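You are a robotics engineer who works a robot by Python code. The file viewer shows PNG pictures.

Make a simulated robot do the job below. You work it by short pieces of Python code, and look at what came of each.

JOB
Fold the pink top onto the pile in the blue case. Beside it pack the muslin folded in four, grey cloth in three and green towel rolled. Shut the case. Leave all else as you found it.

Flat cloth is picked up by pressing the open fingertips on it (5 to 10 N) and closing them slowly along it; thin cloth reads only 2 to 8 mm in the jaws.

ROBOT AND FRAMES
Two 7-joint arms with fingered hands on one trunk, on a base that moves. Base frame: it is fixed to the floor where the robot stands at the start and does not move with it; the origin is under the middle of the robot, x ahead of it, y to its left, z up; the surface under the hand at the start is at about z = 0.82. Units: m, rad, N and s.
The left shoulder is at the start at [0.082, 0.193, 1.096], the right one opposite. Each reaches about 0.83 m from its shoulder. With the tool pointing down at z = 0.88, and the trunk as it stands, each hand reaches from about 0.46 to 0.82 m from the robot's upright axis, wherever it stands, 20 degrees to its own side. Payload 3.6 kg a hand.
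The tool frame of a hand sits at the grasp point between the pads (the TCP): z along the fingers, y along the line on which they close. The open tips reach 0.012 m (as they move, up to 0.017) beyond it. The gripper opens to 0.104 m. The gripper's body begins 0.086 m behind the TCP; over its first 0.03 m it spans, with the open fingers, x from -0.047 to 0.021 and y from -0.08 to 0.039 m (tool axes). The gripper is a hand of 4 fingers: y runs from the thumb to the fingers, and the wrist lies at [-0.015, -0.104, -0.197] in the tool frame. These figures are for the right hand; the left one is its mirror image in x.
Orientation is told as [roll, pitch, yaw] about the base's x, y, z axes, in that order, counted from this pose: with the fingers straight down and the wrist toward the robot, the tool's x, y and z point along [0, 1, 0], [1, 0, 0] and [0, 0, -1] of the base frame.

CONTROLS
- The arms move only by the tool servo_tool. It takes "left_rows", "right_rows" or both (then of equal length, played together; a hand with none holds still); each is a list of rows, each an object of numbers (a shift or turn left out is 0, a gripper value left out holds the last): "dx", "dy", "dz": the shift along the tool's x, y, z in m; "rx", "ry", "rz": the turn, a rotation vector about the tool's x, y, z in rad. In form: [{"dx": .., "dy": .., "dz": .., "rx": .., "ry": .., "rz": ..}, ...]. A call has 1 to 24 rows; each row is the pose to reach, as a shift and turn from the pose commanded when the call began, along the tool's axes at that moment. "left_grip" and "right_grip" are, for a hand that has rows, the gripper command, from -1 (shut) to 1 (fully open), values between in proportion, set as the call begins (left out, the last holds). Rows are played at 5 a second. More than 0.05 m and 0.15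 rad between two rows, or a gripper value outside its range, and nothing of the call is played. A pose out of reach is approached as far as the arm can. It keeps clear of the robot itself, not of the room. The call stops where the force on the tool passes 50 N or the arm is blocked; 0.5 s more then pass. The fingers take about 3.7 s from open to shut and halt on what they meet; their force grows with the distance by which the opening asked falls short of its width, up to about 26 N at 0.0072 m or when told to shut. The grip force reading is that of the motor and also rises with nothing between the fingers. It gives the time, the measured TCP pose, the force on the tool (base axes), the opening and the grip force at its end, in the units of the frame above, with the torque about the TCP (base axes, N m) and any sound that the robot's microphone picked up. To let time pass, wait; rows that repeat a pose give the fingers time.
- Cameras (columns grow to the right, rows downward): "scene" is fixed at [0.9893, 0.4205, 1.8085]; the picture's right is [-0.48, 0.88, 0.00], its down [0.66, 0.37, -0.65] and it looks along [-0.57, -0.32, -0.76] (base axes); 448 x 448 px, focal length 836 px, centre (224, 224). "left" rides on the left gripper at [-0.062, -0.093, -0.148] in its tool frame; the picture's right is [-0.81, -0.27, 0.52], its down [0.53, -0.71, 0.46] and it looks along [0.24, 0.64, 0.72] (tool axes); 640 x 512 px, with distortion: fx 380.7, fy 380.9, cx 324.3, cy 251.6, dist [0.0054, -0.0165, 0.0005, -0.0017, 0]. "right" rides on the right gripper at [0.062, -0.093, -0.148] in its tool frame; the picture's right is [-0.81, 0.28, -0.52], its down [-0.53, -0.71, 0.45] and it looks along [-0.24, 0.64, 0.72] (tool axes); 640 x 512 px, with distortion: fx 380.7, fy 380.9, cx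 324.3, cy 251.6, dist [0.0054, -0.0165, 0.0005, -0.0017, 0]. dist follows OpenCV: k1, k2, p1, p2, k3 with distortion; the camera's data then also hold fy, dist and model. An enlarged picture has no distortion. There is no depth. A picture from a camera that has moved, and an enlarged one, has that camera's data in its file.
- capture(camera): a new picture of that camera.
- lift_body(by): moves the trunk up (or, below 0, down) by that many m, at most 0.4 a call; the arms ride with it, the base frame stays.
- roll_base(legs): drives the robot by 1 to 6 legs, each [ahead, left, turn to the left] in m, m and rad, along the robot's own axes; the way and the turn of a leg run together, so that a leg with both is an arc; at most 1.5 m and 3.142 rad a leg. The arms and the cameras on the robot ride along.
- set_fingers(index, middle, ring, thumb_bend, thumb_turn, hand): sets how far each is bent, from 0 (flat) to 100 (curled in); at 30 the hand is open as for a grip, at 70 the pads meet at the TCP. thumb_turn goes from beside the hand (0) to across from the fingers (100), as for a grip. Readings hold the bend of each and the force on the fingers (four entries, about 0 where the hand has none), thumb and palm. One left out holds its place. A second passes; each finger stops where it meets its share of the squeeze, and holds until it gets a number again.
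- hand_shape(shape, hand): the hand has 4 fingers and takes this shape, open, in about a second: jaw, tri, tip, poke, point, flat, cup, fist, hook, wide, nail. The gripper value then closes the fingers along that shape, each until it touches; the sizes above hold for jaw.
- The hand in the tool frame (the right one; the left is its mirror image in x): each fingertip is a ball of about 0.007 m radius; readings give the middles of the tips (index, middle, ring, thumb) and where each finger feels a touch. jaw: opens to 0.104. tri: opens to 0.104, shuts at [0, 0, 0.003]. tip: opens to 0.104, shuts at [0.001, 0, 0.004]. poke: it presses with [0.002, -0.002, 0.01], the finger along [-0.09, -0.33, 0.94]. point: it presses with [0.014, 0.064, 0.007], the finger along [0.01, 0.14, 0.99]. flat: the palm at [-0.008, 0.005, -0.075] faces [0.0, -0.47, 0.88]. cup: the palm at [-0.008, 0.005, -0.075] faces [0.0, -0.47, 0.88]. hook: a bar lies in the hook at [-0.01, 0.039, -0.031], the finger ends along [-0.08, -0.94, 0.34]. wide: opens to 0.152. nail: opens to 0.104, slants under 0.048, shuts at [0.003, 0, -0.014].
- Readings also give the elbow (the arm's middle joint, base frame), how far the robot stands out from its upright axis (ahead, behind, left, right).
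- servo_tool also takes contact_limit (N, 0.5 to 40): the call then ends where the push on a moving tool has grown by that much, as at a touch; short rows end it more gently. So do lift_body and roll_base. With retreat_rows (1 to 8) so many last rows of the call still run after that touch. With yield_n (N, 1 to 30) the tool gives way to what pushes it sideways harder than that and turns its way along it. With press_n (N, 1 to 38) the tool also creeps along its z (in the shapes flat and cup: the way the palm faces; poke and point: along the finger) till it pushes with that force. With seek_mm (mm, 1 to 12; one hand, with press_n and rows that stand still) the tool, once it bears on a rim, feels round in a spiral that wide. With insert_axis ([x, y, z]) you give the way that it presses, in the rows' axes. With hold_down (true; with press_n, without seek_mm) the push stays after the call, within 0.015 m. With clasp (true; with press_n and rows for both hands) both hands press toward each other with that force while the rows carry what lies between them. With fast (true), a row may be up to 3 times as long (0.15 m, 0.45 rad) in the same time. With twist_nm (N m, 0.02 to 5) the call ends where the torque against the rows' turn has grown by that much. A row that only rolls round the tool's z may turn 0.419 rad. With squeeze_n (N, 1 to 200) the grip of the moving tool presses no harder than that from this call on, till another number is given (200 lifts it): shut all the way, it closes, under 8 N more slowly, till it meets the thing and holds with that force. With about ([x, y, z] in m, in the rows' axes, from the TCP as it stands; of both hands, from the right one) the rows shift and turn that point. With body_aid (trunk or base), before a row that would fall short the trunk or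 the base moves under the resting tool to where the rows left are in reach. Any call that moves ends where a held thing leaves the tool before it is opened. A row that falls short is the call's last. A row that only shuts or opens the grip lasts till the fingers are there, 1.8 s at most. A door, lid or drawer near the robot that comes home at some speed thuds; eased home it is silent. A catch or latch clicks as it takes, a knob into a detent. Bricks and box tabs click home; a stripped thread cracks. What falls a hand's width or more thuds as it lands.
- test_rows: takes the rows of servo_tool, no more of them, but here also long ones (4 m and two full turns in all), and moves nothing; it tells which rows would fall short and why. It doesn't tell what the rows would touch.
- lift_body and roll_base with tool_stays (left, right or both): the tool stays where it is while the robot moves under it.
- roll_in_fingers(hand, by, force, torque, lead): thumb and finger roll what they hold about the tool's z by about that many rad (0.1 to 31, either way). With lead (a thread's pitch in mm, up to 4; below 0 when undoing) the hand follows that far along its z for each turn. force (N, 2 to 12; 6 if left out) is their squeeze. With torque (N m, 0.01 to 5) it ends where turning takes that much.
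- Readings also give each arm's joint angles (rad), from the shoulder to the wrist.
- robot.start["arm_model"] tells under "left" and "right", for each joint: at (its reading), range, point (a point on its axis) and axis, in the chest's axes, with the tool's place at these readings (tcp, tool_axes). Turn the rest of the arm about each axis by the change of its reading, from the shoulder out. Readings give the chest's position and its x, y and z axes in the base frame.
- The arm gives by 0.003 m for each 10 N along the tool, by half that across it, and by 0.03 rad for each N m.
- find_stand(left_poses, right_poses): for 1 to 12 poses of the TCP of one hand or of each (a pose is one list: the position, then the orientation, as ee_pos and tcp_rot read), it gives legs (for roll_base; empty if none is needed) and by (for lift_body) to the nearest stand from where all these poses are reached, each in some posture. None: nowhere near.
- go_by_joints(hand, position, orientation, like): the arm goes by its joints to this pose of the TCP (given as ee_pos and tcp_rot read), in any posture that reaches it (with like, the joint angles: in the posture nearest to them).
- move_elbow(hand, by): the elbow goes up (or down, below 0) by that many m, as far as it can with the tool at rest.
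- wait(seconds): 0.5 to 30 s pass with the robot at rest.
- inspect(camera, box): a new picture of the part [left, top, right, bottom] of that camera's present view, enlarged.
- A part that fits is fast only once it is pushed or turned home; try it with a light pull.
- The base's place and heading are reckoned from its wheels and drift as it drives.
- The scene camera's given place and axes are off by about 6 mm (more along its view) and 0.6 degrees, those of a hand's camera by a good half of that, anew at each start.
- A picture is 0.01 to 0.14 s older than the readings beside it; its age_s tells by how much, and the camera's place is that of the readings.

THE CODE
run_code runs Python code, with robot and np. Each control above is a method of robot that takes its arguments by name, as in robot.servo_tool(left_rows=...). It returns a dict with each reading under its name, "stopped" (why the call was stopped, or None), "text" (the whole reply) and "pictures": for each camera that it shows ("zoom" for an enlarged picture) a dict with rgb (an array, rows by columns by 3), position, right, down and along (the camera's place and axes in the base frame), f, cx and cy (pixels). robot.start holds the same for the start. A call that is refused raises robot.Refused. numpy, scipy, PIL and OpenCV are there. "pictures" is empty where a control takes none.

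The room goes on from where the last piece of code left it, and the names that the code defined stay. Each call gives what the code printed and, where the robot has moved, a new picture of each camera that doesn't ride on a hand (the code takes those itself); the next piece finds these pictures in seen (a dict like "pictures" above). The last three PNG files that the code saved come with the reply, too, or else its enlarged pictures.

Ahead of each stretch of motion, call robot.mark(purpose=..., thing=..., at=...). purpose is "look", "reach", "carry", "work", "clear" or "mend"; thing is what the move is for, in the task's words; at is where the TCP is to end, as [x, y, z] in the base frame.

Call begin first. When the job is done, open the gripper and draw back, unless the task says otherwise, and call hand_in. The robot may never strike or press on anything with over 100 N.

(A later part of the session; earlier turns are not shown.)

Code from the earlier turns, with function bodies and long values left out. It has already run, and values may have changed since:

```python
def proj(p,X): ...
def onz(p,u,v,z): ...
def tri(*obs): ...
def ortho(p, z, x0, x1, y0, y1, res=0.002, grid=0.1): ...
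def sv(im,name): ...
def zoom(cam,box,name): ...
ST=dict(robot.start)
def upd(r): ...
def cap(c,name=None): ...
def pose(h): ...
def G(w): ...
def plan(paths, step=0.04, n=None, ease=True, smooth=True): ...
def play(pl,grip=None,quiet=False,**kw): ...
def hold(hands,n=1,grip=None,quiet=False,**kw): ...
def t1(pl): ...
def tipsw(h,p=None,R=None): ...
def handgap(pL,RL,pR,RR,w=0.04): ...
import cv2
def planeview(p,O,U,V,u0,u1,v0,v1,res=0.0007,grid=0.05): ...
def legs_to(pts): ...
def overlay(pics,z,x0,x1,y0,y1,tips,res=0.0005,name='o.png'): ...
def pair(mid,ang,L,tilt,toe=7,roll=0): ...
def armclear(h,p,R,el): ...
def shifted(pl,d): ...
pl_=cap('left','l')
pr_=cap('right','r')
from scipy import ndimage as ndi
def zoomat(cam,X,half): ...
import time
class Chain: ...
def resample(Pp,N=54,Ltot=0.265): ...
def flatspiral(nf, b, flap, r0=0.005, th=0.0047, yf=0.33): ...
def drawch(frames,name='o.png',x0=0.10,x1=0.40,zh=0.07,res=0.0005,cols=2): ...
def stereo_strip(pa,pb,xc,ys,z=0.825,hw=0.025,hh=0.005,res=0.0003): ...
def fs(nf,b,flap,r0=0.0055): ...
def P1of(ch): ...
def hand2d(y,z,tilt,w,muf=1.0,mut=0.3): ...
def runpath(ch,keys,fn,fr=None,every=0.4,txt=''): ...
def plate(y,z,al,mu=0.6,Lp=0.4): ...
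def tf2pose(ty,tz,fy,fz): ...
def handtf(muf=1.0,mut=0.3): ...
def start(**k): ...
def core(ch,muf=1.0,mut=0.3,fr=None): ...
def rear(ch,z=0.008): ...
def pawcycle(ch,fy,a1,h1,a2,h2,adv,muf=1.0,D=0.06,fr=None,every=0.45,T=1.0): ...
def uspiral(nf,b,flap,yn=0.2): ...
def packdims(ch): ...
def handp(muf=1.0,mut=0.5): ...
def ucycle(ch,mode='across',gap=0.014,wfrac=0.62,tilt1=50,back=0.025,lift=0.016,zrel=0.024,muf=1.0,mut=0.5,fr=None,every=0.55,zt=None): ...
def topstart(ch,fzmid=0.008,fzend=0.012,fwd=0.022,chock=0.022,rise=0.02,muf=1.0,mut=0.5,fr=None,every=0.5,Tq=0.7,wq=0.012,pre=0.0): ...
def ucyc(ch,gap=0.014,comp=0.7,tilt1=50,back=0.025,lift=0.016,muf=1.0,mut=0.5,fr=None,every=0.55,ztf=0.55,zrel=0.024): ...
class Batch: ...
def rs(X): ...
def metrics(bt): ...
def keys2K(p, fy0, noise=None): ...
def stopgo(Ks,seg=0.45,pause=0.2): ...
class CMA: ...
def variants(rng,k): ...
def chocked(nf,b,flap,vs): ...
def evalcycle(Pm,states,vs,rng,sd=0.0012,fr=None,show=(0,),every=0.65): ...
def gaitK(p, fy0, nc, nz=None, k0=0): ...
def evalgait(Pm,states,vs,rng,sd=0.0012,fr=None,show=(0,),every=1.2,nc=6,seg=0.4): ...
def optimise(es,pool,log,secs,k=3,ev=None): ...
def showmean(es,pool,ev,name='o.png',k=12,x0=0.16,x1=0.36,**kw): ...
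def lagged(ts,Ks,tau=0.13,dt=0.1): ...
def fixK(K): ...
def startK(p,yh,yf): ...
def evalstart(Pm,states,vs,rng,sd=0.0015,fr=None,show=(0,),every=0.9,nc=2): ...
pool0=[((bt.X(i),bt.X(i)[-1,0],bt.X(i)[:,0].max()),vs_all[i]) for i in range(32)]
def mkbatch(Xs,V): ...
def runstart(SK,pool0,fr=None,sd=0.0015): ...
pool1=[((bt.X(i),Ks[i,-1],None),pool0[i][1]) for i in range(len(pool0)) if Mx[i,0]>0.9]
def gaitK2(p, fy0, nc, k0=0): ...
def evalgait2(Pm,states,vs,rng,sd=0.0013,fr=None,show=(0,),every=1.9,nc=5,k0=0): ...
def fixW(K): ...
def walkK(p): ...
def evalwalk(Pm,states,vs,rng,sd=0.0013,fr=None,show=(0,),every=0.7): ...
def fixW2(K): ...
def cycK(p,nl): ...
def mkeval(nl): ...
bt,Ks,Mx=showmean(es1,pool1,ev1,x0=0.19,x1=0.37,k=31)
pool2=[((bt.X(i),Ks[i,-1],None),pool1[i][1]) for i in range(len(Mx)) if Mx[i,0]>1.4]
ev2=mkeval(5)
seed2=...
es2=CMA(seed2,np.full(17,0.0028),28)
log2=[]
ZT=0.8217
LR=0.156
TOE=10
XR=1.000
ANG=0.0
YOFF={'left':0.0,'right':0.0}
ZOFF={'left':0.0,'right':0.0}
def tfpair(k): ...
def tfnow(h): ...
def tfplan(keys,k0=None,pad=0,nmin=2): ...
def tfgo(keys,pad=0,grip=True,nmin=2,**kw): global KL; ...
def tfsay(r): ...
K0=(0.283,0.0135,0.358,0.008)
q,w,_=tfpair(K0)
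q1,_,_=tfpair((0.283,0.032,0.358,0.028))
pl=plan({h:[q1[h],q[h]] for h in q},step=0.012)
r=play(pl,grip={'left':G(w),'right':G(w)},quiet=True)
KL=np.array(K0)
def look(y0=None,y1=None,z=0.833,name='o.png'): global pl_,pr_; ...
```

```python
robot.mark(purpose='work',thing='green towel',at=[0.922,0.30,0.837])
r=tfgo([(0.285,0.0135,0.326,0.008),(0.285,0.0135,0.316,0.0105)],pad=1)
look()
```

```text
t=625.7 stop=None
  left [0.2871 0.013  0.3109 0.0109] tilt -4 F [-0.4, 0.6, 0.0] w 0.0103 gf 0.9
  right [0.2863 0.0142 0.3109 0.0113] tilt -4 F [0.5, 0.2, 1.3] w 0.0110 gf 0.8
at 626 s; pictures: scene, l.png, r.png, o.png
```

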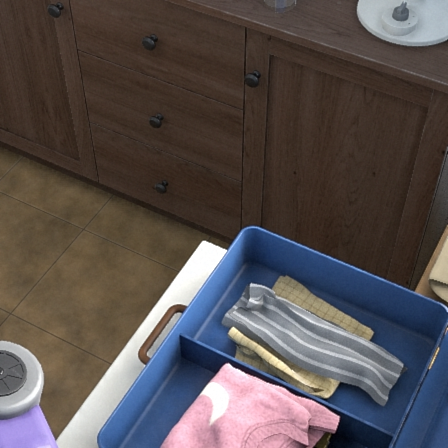

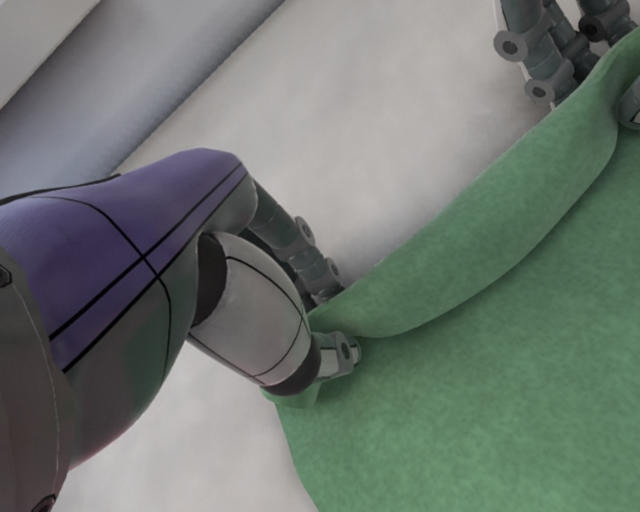

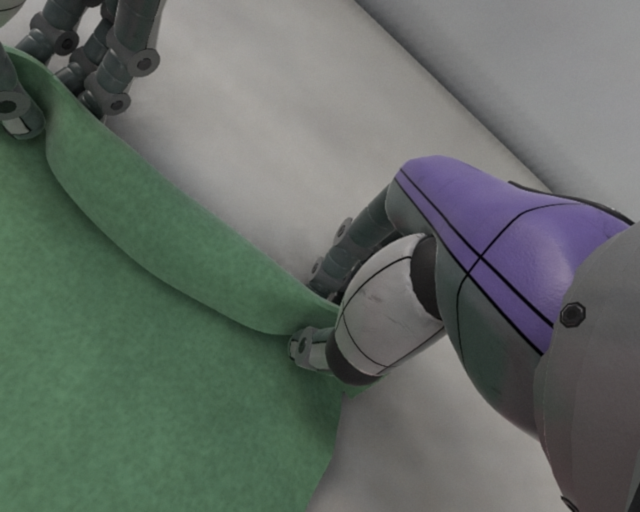

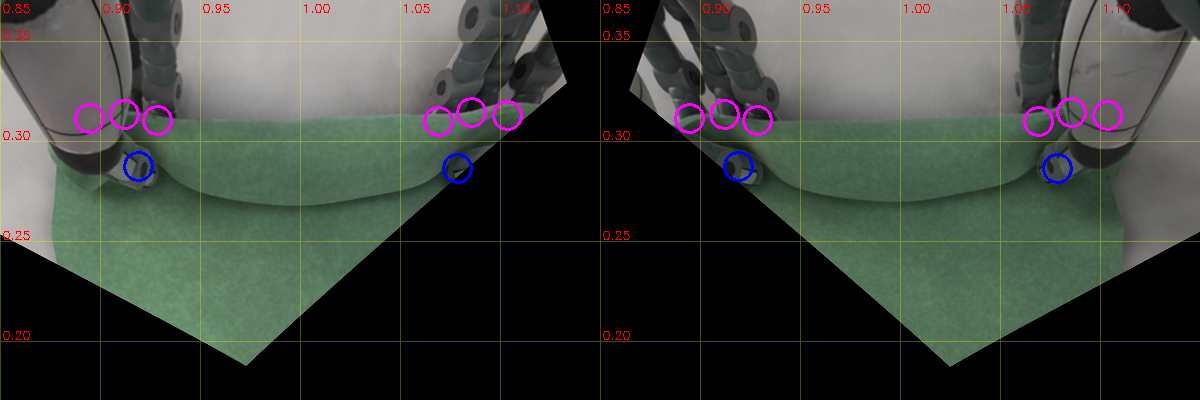

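```python
def trySK(SK,name,k=12):
    fr={}; bt,Ks,Mx=runstart(np.array(SK),pool0[:k],fr); print(np.round(Mx[:,0],2)); print(np.round(Mx[:,1],2)); print(np.round(Ks[:,-1,2]-Mx[:,3],3))
    n=len(fr[0]); drawch([fr[b][i] for i in range(n) for b in range(3)],name,x0=0.19,x1=0.37,zh=0.065,cols=3,res=0.0006); return bt,Ks,Mx
base=[[-0.010,0.0135,0.030,0.008],[-0.008,0.0135,0.015,0.011],[-0.006,0.036,0.017,0.036]]
_=trySK(base+[[-0.024,0.0135,-0.003,0.023],[-0.040,0.0135,-0.003,0.019],[-0.052,0.0135,-0.005,0.018],[-0.042,0.02,0.004,0.008]],'a.png')
_=trySK(base+[[-0.030,0.0135,-0.010,0.025],[-0.044,0.0135,-0.008,0.021],[-0.056,0.0135,-0.008,0.019],[-0.042,0.02,0.004,0.008]],'b.png')
```

```text
[0.99 0.87 0.92 0.98 1.   1.03 1.   0.98 1.03 1.03 1.01 0.97]
[2.2  2.22 2.   2.31 2.34 2.23 2.22 2.17 2.29 2.21 2.2  2.16]
[-0.    -0.008 -0.003  0.001 -0.    -0.001  0.    -0.002  0.002 -0.001 -0.001 -0.   ]
[0.87 0.86 0.38 0.97 1.04 0.95 0.96 0.96 0.95 0.96 0.62 0.99]
[2.08 2.15 1.44 2.21 2.52 2.1  2.2  2.13 2.08 2.12 1.65 2.17]
[-0.014 -0.016 -0.025  0.002  0.002 -0.002  0.001 -0.001 -0.002 -0.    -0.012 -0.001]
at 626 s; pictures: a.png, b.png
```

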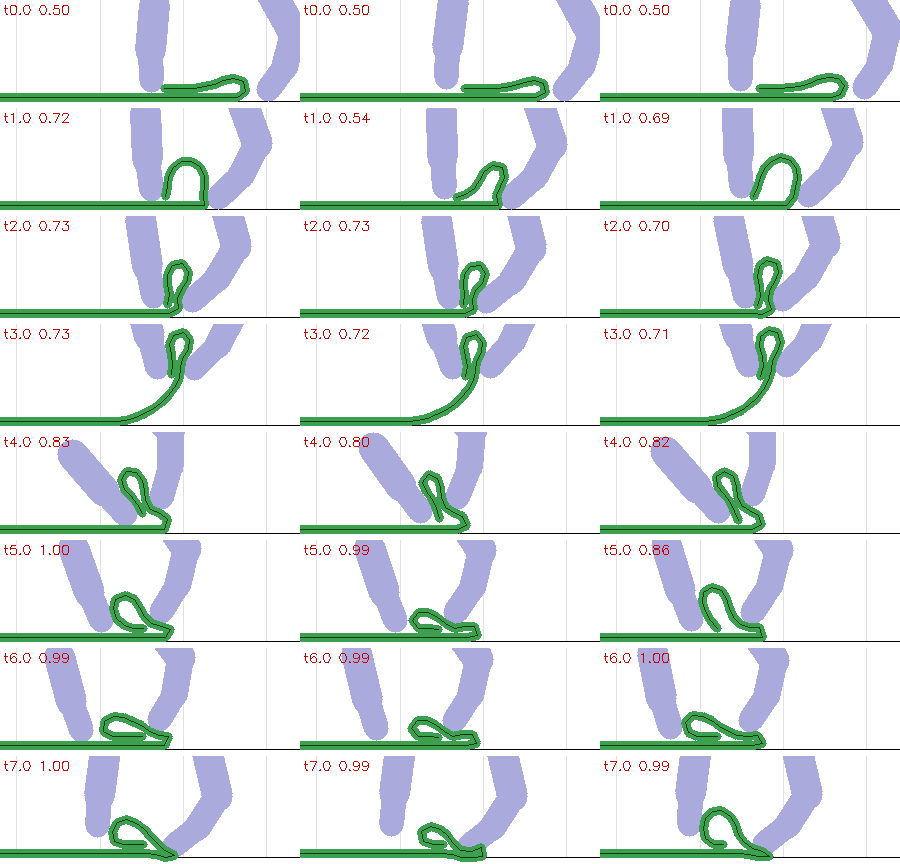

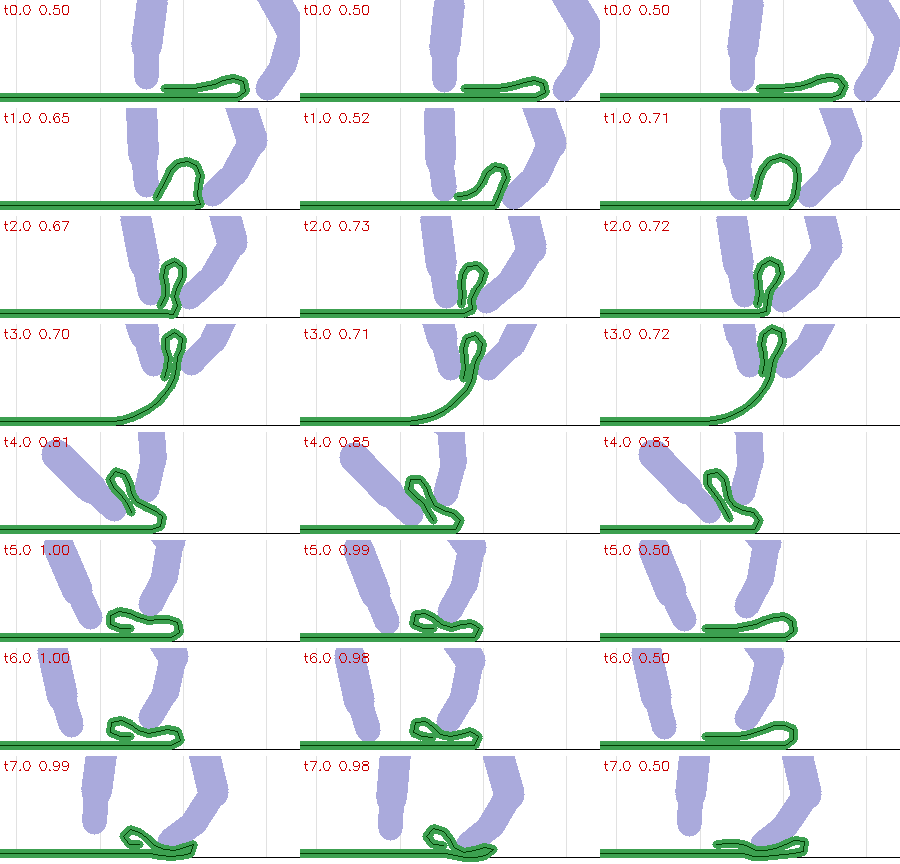

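```python
r=hold(['left','right'],n=3,grip=-1,quiet=True,squeeze_n=12); tfsay(r)
KL=np.array([0.2895,0.0135,0.3075,0.0115])
def tfplanL(keys,L1,**k):
    global LR
    L0=LR; pl,w,kk=tfplan(keys,**k); n=len(pl['left'])
    for h,s in (('left',-1),('right',1)): pl[h]=[(p+np.array([s*(L1-L0)/2*min(1,(i+1)/n),0,0]),R) for i,(p,R) in enumerate(pl[h])]
    return pl,w,kk
pl,w,kk=tfplanL([(0.282,0.040,0.300,0.042)],0.164,nmin=5); print(t1(pl))
r=play(pl,quiet=True); KL=kk; LR=0.164; tfsay(r)
look(z=0.85)
```

```text
t=626.8 stop=None
  left [0.2895 0.0144 0.309  0.0112] tilt -4 F [-0.4, 0.4, 0.2] w 0.0064 gf 11.7
  right [0.2884 0.014  0.3097 0.0121] tilt -4 F [0.4, 0.2, 1.2] w 0.0101 gf 12.4
['every row is in reach']
t=628.3 stop=None
  left [0.2808 0.0407 0.2997 0.0418] tilt 9 F [3.3, 0.4, -0.1] w 0.0033 gf 11.6
  right [0.281  0.041  0.2998 0.043 ] tilt 10 F [-2.8, 0.4, 0.6] w 0.0099 gf 11.8
at 628 s; pictures: scene, l.png, r.png, o.png
```

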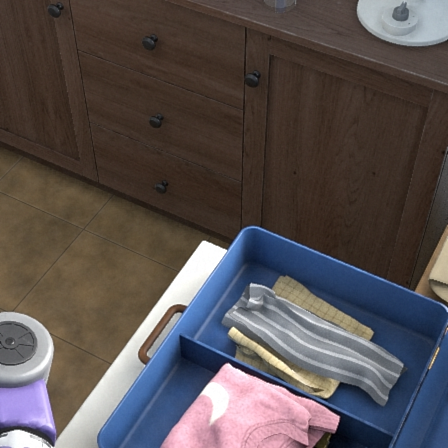

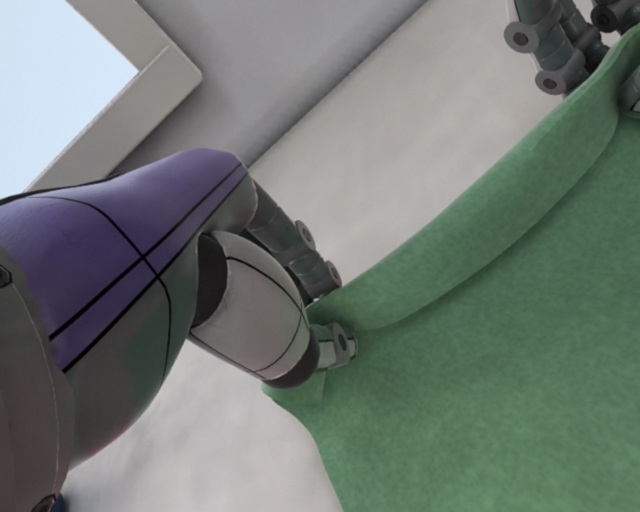

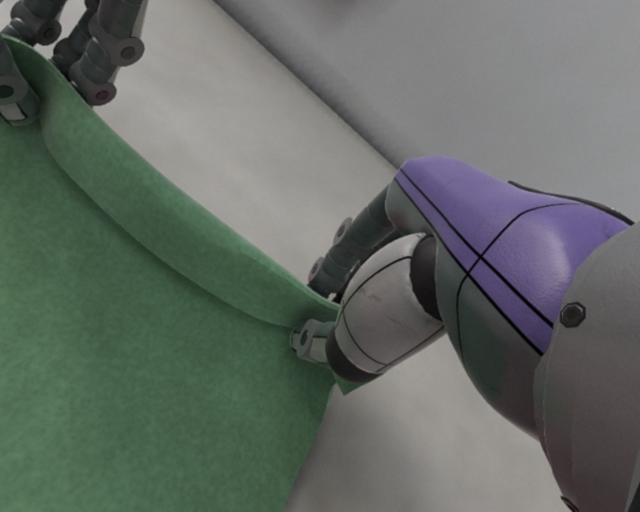

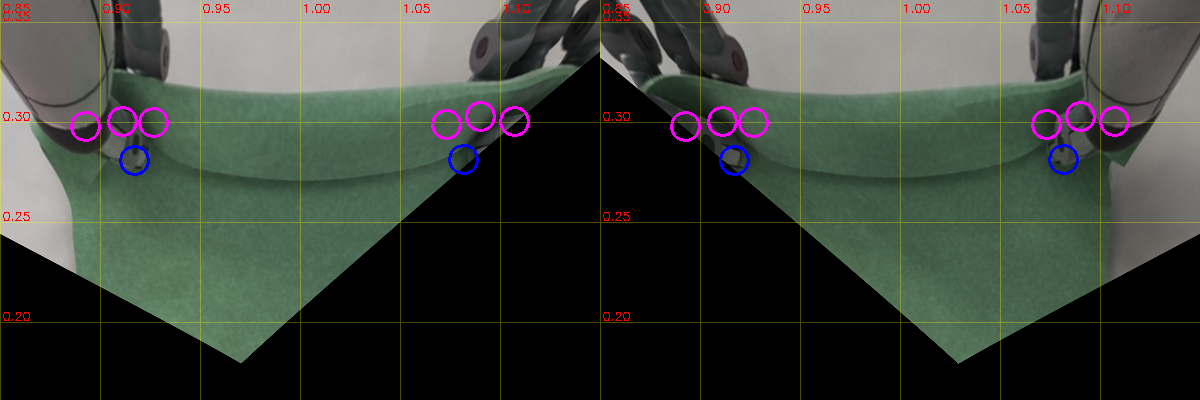

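```python
def profile2(X0,half=120,dy=(-0.06,0.05),name='o.png',xs=None):
    za=zoomat('left',X0,half); zb=zoomat('right',X0,half); pts=[]
    # strips of the left view, matched along a short search in the right view
    for xc in (xs or [X0[0]]):
      for y in np.arange(X0[1]+dy[0],X0[1]+dy[1],0.003):
        res=0.0003; hw=0.018; hh=0.003; z=X0[2]
        A=ortho(za,z,xc-hw,xc+hw,y-hh,y+hh,res,0)[...,1].astype(np.float32); B=ortho(zb,z,xc-hw-0.012,xc+hw+0.012,y-hh-0.005,y+hh+0.005,res,0)[...,1].astype(np.float32)
        if A.min()<1 or B.min()<1: continue
        hp=lambda im:ndi.gaussian_filter(im,1.2)-ndi.gaussian_filter1d(ndi.gaussian_filter(im,1.2),8,axis=1)
        m=cv2.matchTemplate(hp(B),hp(A),cv2.TM_CCOEFF_NORMED); j,i=np.unravel_index(m.argmax(),m.shape)
        if m.max()<0.42 or i in(0,m.shape[1]-1): continue
        di=0.5*(m[j,i-1]-m[j,i+1])/(m[j,i-1]-2*m[j,i]+m[j,i+1])
        Xa=np.array([xc,y,z]); Xb=Xa+[(i+di)*res-0.012,-(j*res-0.005),0]; pts.append(np.r_[tri((za,*proj(za,Xa)),(zb,*proj(zb,Xb)))[0],m.max()])
    pts=np.array(pts); res=0.00025; y0=X0[1]-0.08; im=np.full((320,640,3),255,np.uint8); f=lambda y,z:(int((y-y0)/res),int((0.895-z)/res))
    for z in np.arange(0.82,0.895,0.01): cv2.line(im,f(y0,z),f(y0+0.2,z),(220,220,220),1); cv2.putText(im,'%.2f'%z,f(y0,z),0,0.4,(0,0,0),1)
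    for y in np.arange(np.ceil(y0/0.01)*0.01,y0+0.16,0.01): cv2.line(im,f(y,0.81),f(y,0.9),(220,220,220),1); cv2.putText(im,'%.2f'%y,(f(y,0)[0],12),0,0.35,(0,0,0),1)
    for h,c in (('left',(200,0,200)),('right',(0,0,220))):
        k=tfnow(h); cv2.circle(im,f(k[0],k[1]+ZT),28,c,1); cv2.circle(im,f(k[2],k[3]+ZT),28,c,1)
    for p in pts: cv2.circle(im,f(p[1],p[2]),3,(0,150,0),-1)
    sv(im,name); return pts
pts=profile2([XR,0.29,0.85])
```

```text
at 628 s; pictures: o.png
```

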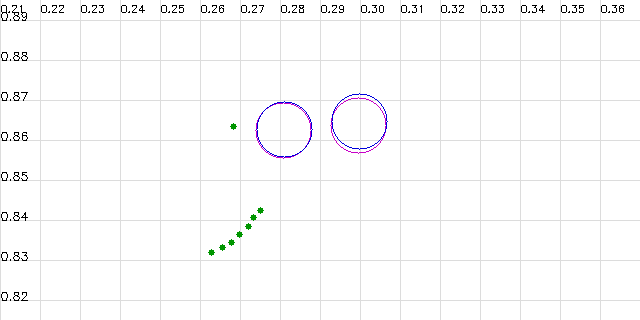

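```python
def profile3(yc,zs=(0.83,0.847,0.864,0.88),name='o.png',xc=None,half=130,span=0.055,thr=0.45):
    xc=xc or XR; za=zoomat('left',[xc,yc,0.848],half); zb=zoomat('right',[xc,yc,0.848],half); pts=[]; res=0.0003; hw=0.018; hh=0.0025
    hp=lambda im:ndi.gaussian_filter(im,1.1)-ndi.gaussian_filter1d(ndi.gaussian_filter(im,1.1),7,axis=1)
    for z in zs:
      for y in np.arange(yc-span,yc+span,0.0025):
        A=ortho(za,z,xc-hw,xc+hw,y-hh,y+hh,res,0)[...,1].astype(np.float32); B=ortho(zb,z,xc-hw-0.007,xc+hw+0.007,y-hh-0.0045,y+hh+0.0045,res,0)[...,1].astype(np.float32)
        if A.min()<1 or B.min()<1: continue
        m=cv2.matchTemplate(hp(B),hp(A),cv2.TM_CCOEFF_NORMED); j,i=np.unravel_index(m.argmax(),m.shape)
        if m.max()<thr or i in(0,m.shape[1]-1) or j in (0,m.shape[0]-1): continue
        di=0.5*(m[j,i-1]-m[j,i+1])/(m[j,i-1]-2*m[j,i]+m[j,i+1])
        Xa=np.array([xc,y,z]); Xb=Xa+[(i+di)*res-0.007,-(j*res-0.0045),0]; pts.append(np.r_[tri((za,*proj(za,Xa)),(zb,*proj(zb,Xb)))[0],m.max()])
    pts=np.array(pts); res=0.00025; y0=yc-0.08; im=np.full((360,640,3),255,np.uint8); f=lambda y,z:(int((y-y0)/res),int((0.905-z)/res))
    for z in np.arange(0.82,0.905,0.01): cv2.line(im,f(y0,z),f(y0+0.2,z),(220,220,220),1); cv2.putText(im,'%.2f'%z,f(y0,z),0,0.4,(0,0,0),1)
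    for y in np.arange(np.ceil(y0/0.01)*0.01,y0+0.16,0.01): cv2.line(im,f(y,0.81),f(y,0.91),(220,220,220),1); cv2.putText(im,'%.2f'%y,(f(y,0)[0],12),0,0.35,(0,0,0),1)
    for h,c in (('left',(200,0,200)),('right',(0,0,220))):
        k=tfnow(h); cv2.circle(im,f(k[0],k[1]+ZT),28,c,1); cv2.circle(im,f(k[2],k[3]+ZT),28,c,1)
    for p in pts: cv2.circle(im,f(p[1],p[2]),3,(0,150,0),-1)
    sv(im,name); return pts
pts=profile3(0.285)
```

```text
at 628 s; pictures: o.png
```

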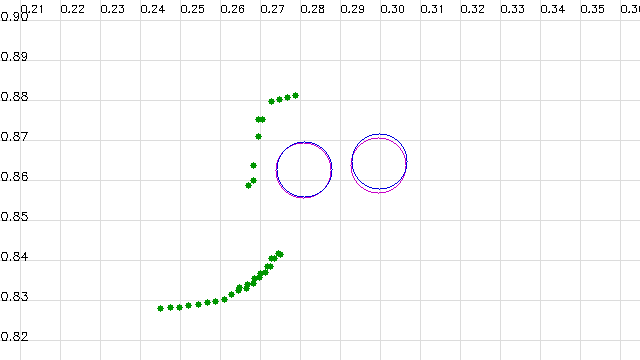

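```python
pl,w,kk=tfplanL([(0.271,0.030,0.2865,0.039),(0.263,0.0138,0.2765,0.026)],0.163,nmin=3); print(t1(pl),len(pl['left']),tfpair(kk)[2])
r=play(pl,quiet=True); KL=kk; LR=0.163; tfsay(r)
pl_=cap('left','l'); pr_=cap('right','r'); pts=profile3(0.265)
```

```text
['every row is in reach'] 7 45.25307082553188
t=630.2 stop=None
  left [0.2632 0.0146 0.2784 0.026 ] tilt 44 F [2.1, 0.7, 0.1] w 0.0040 gf 11.8
  right [0.2616 0.0161 0.2783 0.028 ] tilt 44 F [-2.0, 0.5, 1.0] w 0.0099 gf 11.9
at 630 s; pictures: scene, l.png, r.png, o.png
```

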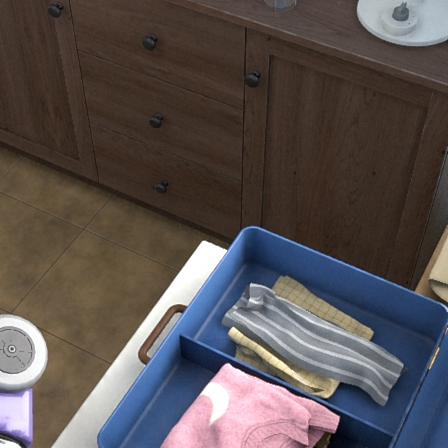

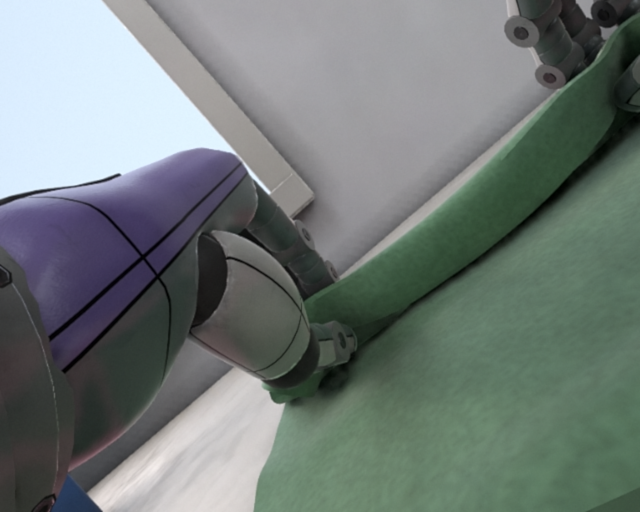

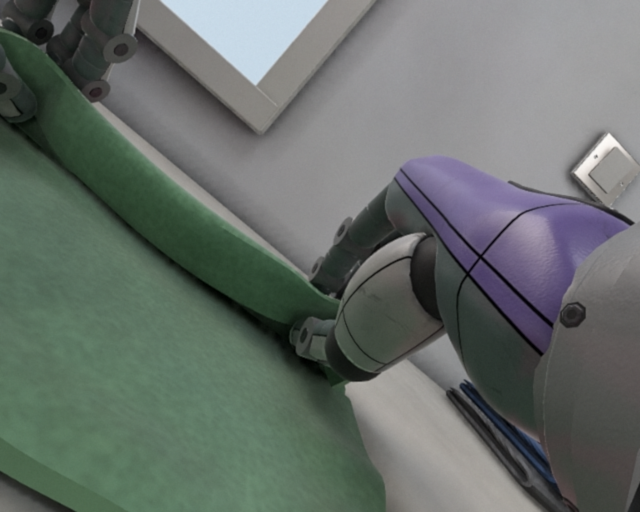

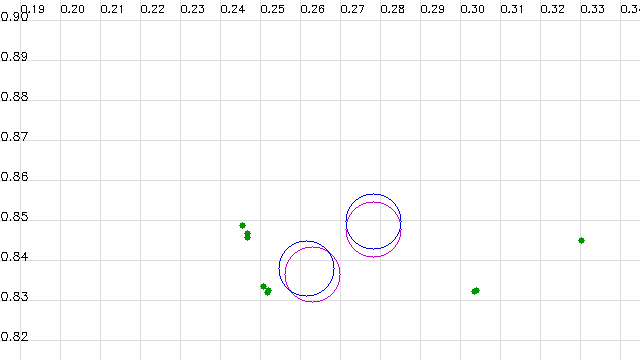

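```python
zl=zoom('left',[330,90,640,380],'a'); zr=zoom('right',[0,60,330,400],'b')
print('near hem',onz(pr_,50,495,0.822),onz(pr_,0,470,0.822))
print('hem contact',onz(pr_,150,243,0.8255),onz(pl_,480,258,0.8255))
```

```text
near hem [1.037  0.1451 0.822 ] [1.0295 0.1439 0.822 ]
hem contact [0.9991 0.259  0.8255] [0.9902 0.2554 0.8255]
at 630 s; pictures: a.png, b.png
```

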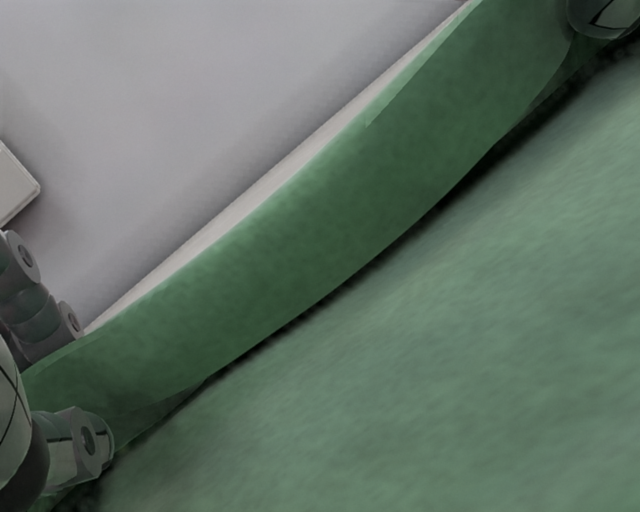

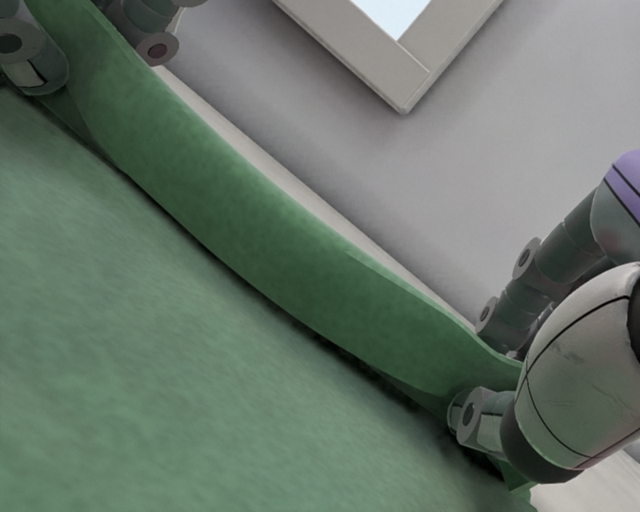

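```python
za=zoom('left',[440,350,640,512],'a'); zb=zoom('right',[0,350,200,512],'b')
print(pl_['position'],pr_['position'])
print(onz(pl_,600,510,0.8255),onz(pl_,638,487,0.8255),onz(pr_,0,438,0.8255),onz(pr_,120,510,0.8255))
sv(np.hstack([ortho(p,0.8255,0.86,1.14,0.10,0.30,0.0005,0.02) for p in (pl_,pr_)]),'o.png')
```

```text
[0.9626 0.0904 0.876 ] [1.0373 0.0913 0.8763]
[0.9614 0.1382 0.8255] [0.967  0.1378 0.8255] [1.0266 0.1443 0.8255] [1.0464 0.1459 0.8255]
at 630 s; pictures: a.png, b.png, o.png
```

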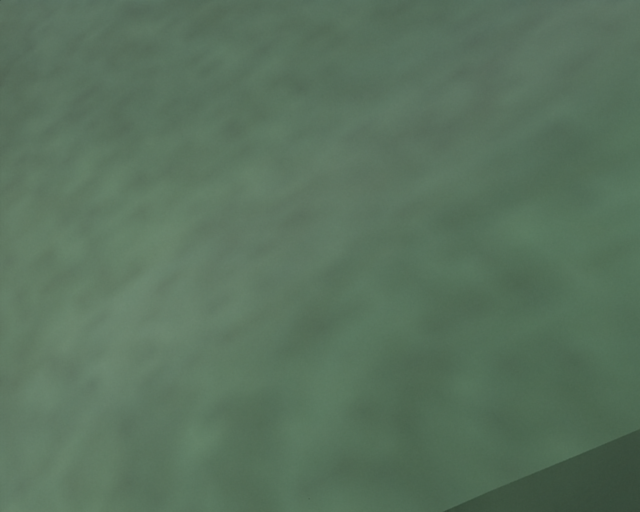

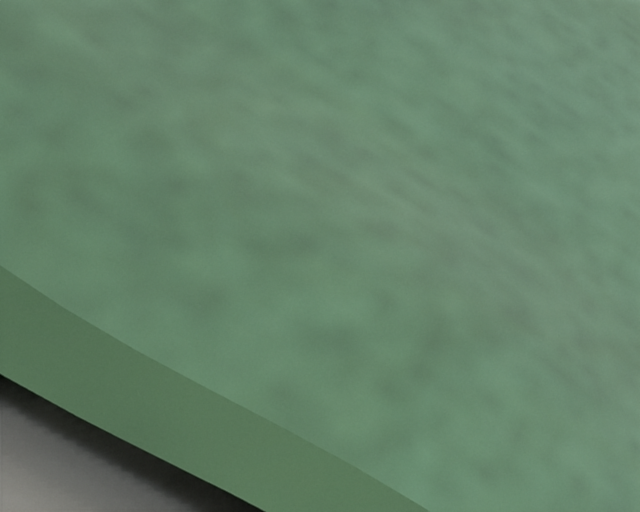

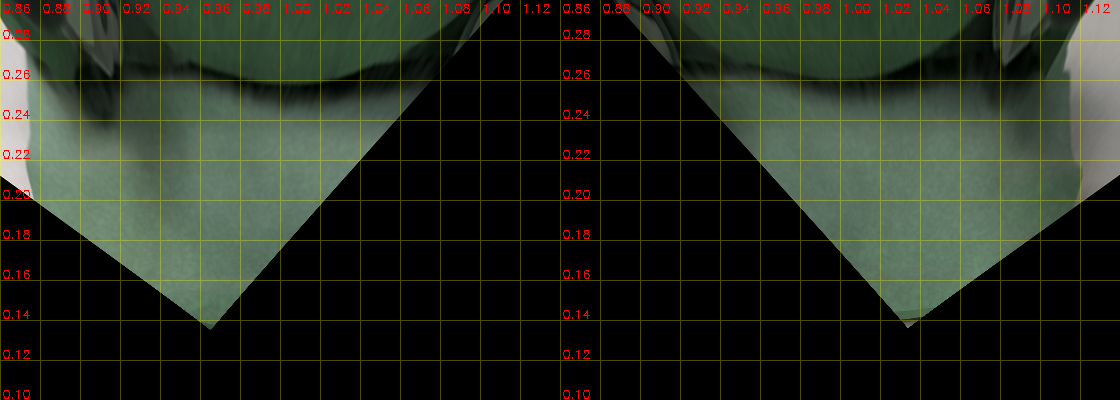

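```python
pl,w,kk=tfplanL([(0.252,0.0135,0.2652,0.026)],0.163,nmin=3); print(t1(pl),tfpair(kk)[2])
r=play(pl,quiet=True); KL=kk; tfsay(r)
pl_=cap('left','l'); pr_=cap('right','r')
def frontview(y,name='o.png'):
    sv(np.vstack([planeview(p,np.array([XR,y,0.82]),[1,0,0],[0,0,1],-0.15,0.15,-0.02,0.05,res=0.0003,grid=0.01) for p in (pl_,pr_)]),name)
frontview(0.24)
print(onz(pr_,0,438,0.8255))
```

```text
['every row is in reach'] 46.591490147014284
t=631.3 stop=None
  left [0.2516 0.0142 0.2665 0.0259] tilt 46 F [1.9, 0.8, 0.2] w 0.0040 gf 12.0
  right [0.2496 0.0138 0.266  0.0261] tilt 46 F [-2.0, 0.7, 1.2] w 0.0099 gf 11.8
[1.0265 0.1274 0.8255]
at 631 s; pictures: scene, l.png, r.png, o.png
```

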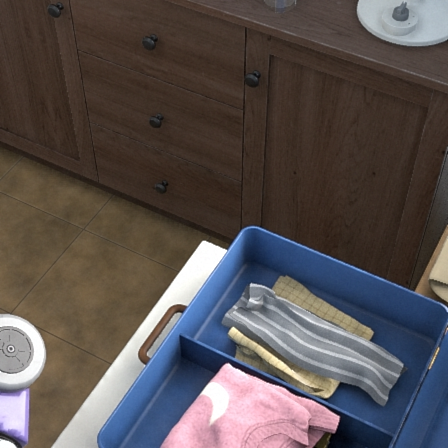

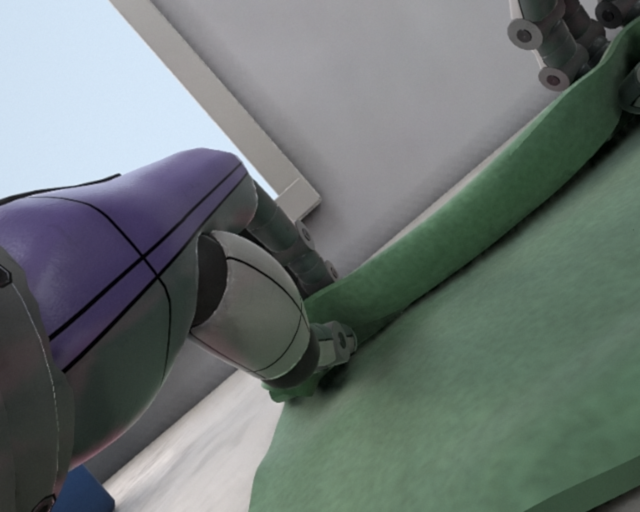

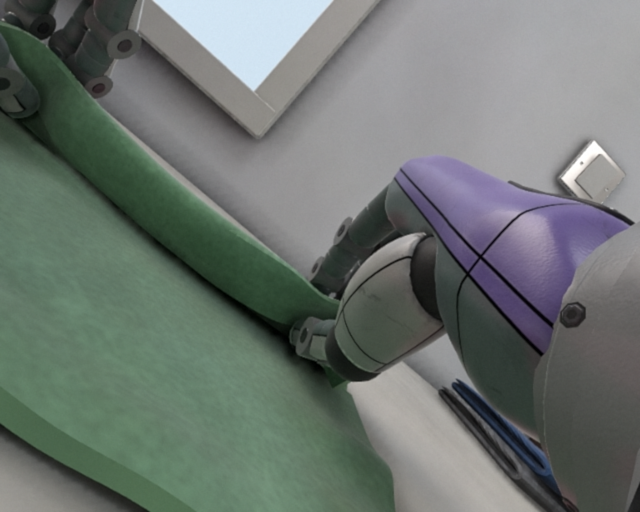

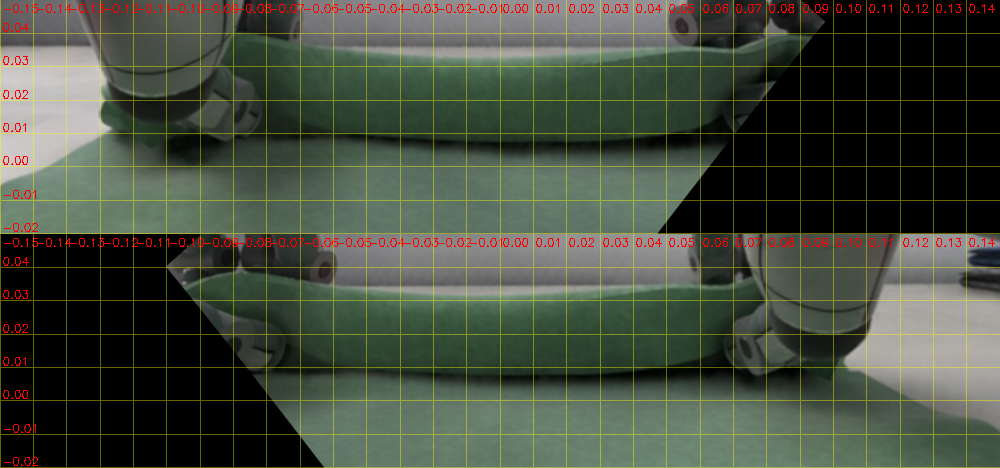

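```python
KL=np.array([0.251,0.0138,0.2662,0.026])
r=tfgo([(0.232,0.0137,0.261,0.023),(0.213,0.0137,0.257,0.0215)],pad=1,nmin=3,squeeze_n=200)
look(z=0.84); pts=profile3(0.25,name='p.png')
```

```text
Traceback (most recent call last):
  File "code316", line 2, in <module>
    r=tfgo([(0.232,0.0137,0.261,0.023),(0.213,0.0137,0.257,0.0215)],pad=1,nmin=3,squeeze_n=200)
  File "code305", line 24, in tfgo
    r=play(pl,grip={'left':G(w),'right':G(w)} if grip else None,quiet=True,**kw); KL=k; tfsay(r); return r
  File "code16", line 8, in play
    r=upd(robot.servo_tool(**a,**kw))
          ~~~~~~~~~~~~~~~~^^^^^^^^^^
Refused: row 1 steps farther than a row can; nothing moved
at 631 s; pictures: scene
```

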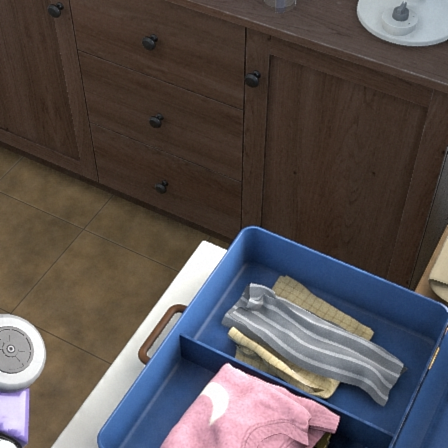

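```python
def tfplan(keys,k0=None,pad=0,nmin=2):
    k0=KL if k0 is None else k0; rows=[]; kk=np.array(k0,float)
    for k in keys:
        k=np.array(k,float); _,w0,t0_=tfpair(kk); _,w1,t1_=tfpair(k)
        n=int(max(np.ceil(abs(w1-w0)/0.0056-0.2),np.ceil(abs(t1_-t0_)/7.5),np.ceil(np.abs(k-kk).max()/0.010),nmin))
        rows+=[kk+(k-kk)*(i+1)/n for i in range(n)]; kk=k
    rows+=[kk]*pad
    R=pose('left')[1]; tl=np.degrees(np.arctan2(R[1,2],-R[2,2])); out=[]; i=0
    while i<len(rows) or abs(tl-tfpair(kk)[2])>0.01:
        k=rows[min(i,len(rows)-1)]; i+=1; want=tfpair(k)[2]; tl2=np.clip(want,tl-7.8,tl+7.8); tl=tl2
        c=(k[0]+k[2])/2+1j*(k[1]+k[3])/2; D=((k[2]-k[0])+1j*(k[3]-k[1]))/2*np.exp(1j*np.radians(tl2-want))
        out.append(np.array([(c-D).real,(c-D).imag,(c+D).real,(c+D).imag]))
    Q=[tfpair(k)[0] for k in out]
    return {h:[q[h] for q in Q] for h in ('left','right')},tfpair(kk)[1],kk
KL=np.array([0.2515,0.0137,0.2655,0.0262])
pl,w,kk=tfplan([(0.232,0.0137,0.261,0.023),(0.213,0.0137,0.257,0.0215)],pad=1,nmin=2)
print(w,[ (np.round(p[1:],4),round(np.degrees(np.arctan2(R[1,2],-R[2,2])),1)) for p,R in pl['left']],pose('left')[0])
```

```text
0.03010435047281341 [(array([0.2534, 0.8443]), np.float64(38.8)), (array([0.2508, 0.8442]), np.float64(31.0)), (array([0.2483, 0.8439]), np.float64(23.9)), (array([0.2455, 0.8436]), np.float64(19.7)), (array([0.2419, 0.8434]), np.float64(16.1)), (array([0.2382, 0.8432]), np.float64(13.5)), (array([0.2345, 0.843 ]), np.float64(11.3)), (array([0.2345, 0.843 ]), np.float64(11.3))] [0.9176 0.2559 0.844 ]
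at 631 s; pictures: none, as the robot has not moved
```

```python
r=tfgo([(0.232,0.0137,0.261,0.023),(0.213,0.0137,0.257,0.0215)],pad=0,nmin=2,squeeze_n=200)
look(z=0.84); pts=profile3(0.25,name='p.png')
```

```text
t=633.1 stop=None
  left [0.2233 0.0179 0.2503 0.0222] tilt 12 F [-0.1, 0.5, 0.5] w 0.0209 gf 2.6
  right [0.2137 0.0132 0.2563 0.0218] tilt 11 F [0.6, 0.3, 0.9] w 0.0299 gf 0.1
at 633 s; pictures: scene, r.png, o.png, p.png
```

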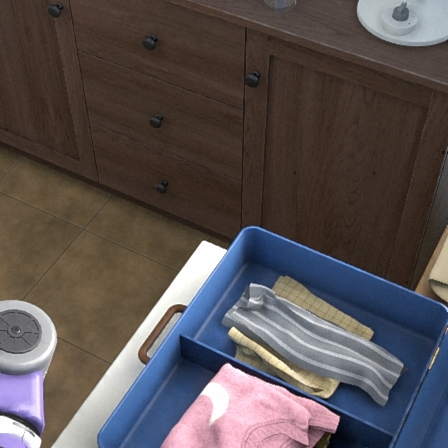

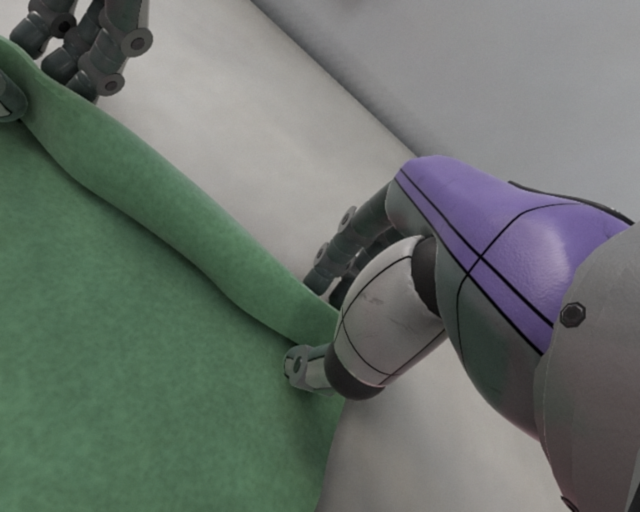

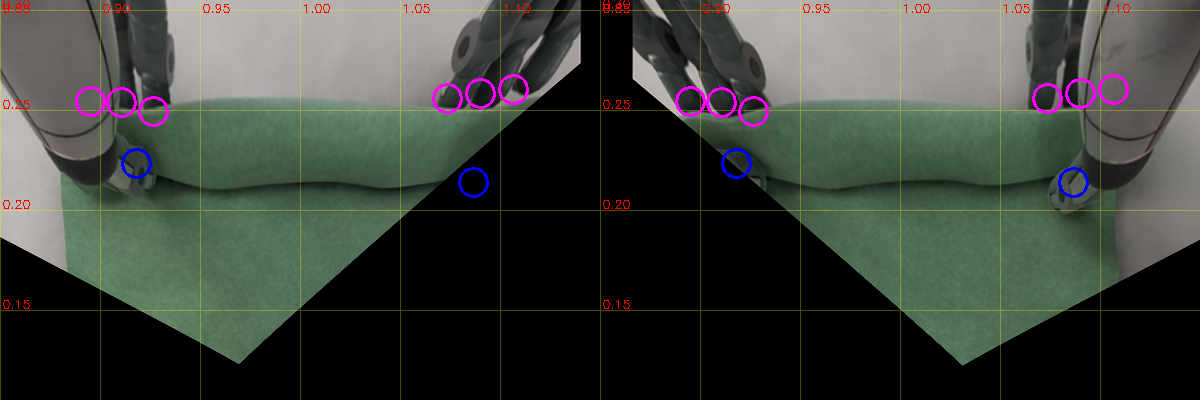

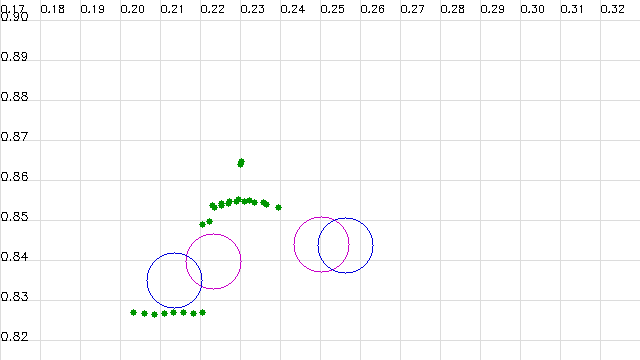

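```python
pl_=cap('left','l'); za=zoom('left',[230,220,450,430],'a'); zb=zoom('right',[0,0,200,200],'b')
r=upd(robot.wait(seconds=0.5)) if False else None
print(ST['left_bend'],ST['right_bend'],ST['left_fingertips'],ST['left_finger forces'])
```

```text
[64.0, 63.0, 64.0, 63.0, 100.0] [58.0, 59.0, 59.0, 58.0, 100.0] [[-0.0057, 0.0153, 0.0021], [0.0109, 0.017, 0.0026], [0.0266, 0.0152, 0.0003], [-0.0016, -0.0121, 0.001]] [0.0, 0.0, 0.0, 0.0, 0.0, 0.1]
at 633 s; pictures: l.png, a.png, b.png
```

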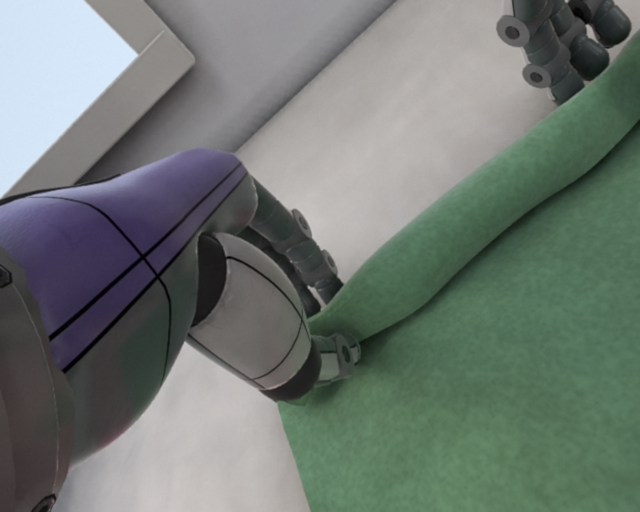

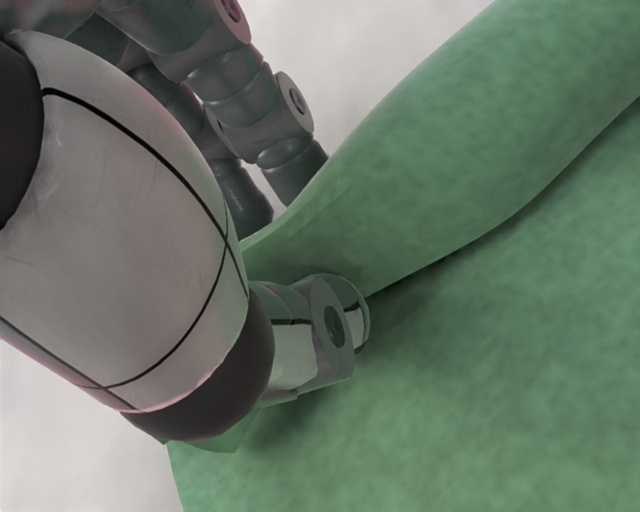

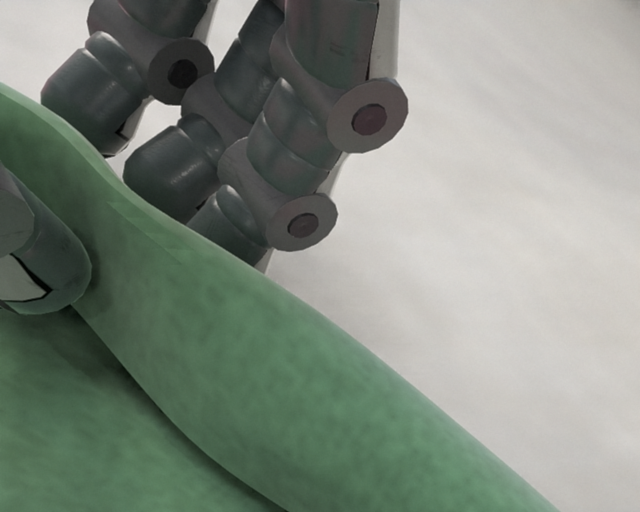

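```python
def rayprofile(yc,zc=0.84,xc=None,half=110,name='p.png',span=0.06,thr=0.4,zr=(0.815,0.875)):
    # both cameras lie on a line along x: rectify on a plane facing them, match along x only (after a common vertical offset)
    xc=xc or XR; za=zoomat('left',[xc,yc,zc],half); zb=zoomat('right',[xc,yc,zc],half)
    c=(np.array(za['position'])+np.array(zb['position']))/2; O=np.array([xc,yc,zc]); n=O-c; n[0]=0; n/=np.linalg.norm(n); Vv=np.array([0,-n[2],n[1]]); res=0.00025
    us=np.arange(-0.04,0.04,res); vs=np.arange(span*0.7,-span,-res); X=O+us[None,:,None]*np.array([1,0,0])+vs[:,None,None]*Vv; I=[]; OK=[]
    for p in (za,zb):
        uv=np.nan_to_num(proj(p,X),nan=-10).astype(np.float32); g=np.asarray(p['rgb'])[...,1].astype(np.float32)
        im=cv2.remap(g,uv[...,0],uv[...,1],cv2.INTER_LINEAR,borderMode=cv2.BORDER_REPLICATE); ok=(uv[...,0]>1)&(uv[...,0]<638)&(uv[...,1]>1)&(uv[...,1]<510)
        s=ndi.gaussian_filter(im,1.3); I.append(((s-ndi.gaussian_filter1d(s,7,axis=1))*ok,im)); OK.append(ok)
    A,B=I[0][0],I[1][0]; m=(np.abs(us)<0.02); ds=np.arange(-70,71); best=None
    for dv in range(-20,21,1):
        Bs=np.roll(B,dv,0); S_=np.zeros((len(vs),len(ds)))
        for k,d in enumerate(ds[::1]):
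            Bd=np.roll(Bs,-d,1)[:,m]; f=lambda a:ndi.gaussian_filter1d(a.sum(1),2.5); S_[:,k]=f(A[:,m]*Bd)/np.sqrt(f(A[:,m]**2)*f(Bd**2)+1e-3)
        sc=S_.max(1)
        if best is None: best=np.zeros((len(vs),3))
        up_=sc>best[:,0]; best[up_]=np.c_[sc,S_.argmax(1),np.full(len(vs),dv)][up_]
    dv0=np.median(best[best[:,0]>0.55,2]); pts=[]
    for i in range(0,len(vs),3):
        sc,k,dv=best[i]
        if sc<thr or abs(dv-dv0)>4: continue
        Xa=O+vs[i]*Vv; Xb=Xa+np.array([ds[int(k)]*res,0,0])+dv*res*Vv; pts.append(np.r_[tri((za,*proj(za,Xa)),(zb,*proj(zb,Xb)))[0],sc])
    pts=np.array(pts); y0=yc-0.08; im=np.full((360,640,3),255,np.uint8); f=lambda y,z:(int((y-y0)/res),int((0.905-z)/res))
    for z in np.arange(0.82,0.905,0.01): cv2.line(im,f(y0,z),f(y0+0.2,z),(220,220,220),1); cv2.putText(im,'%.2f'%z,f(y0,z),0,0.4,(0,0,0),1)
    for y in np.arange(np.ceil(y0/0.01)*0.01,y0+0.16,0.01): cv2.line(im,f(y,0.81),f(y,0.91),(220,220,220),1); cv2.putText(im,'%.2f'%y,(f(y,0)[0],12),0,0.35,(0,0,0),1)
    for h,cc in (('left',(200,0,200)),('right',(0,0,220))):
        k=tfnow(h); cv2.circle(im,f(k[0],k[1]+ZT),28,cc,1); cv2.circle(im,f(k[2],k[3]+ZT),28,cc,1)
    for p in pts: cv2.circle(im,f(p[1],p[2]),2,(0,150,0) if p[3]>0.55 else (200,160,0),-1)
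    v=np.clip(I[0][1]*1.4,0,255).astype(np.uint8); v=cv2.resize(v,(int(v.shape[1]*360/v.shape[0]),360))
    sv(np.hstack([im,np.dstack([v]*3)]),name); return pts
t0=time.time(); pts=rayprofile(0.23); print(time.time()-t0)
```

```text
2.885934829711914
at 633 s; pictures: p.png
```

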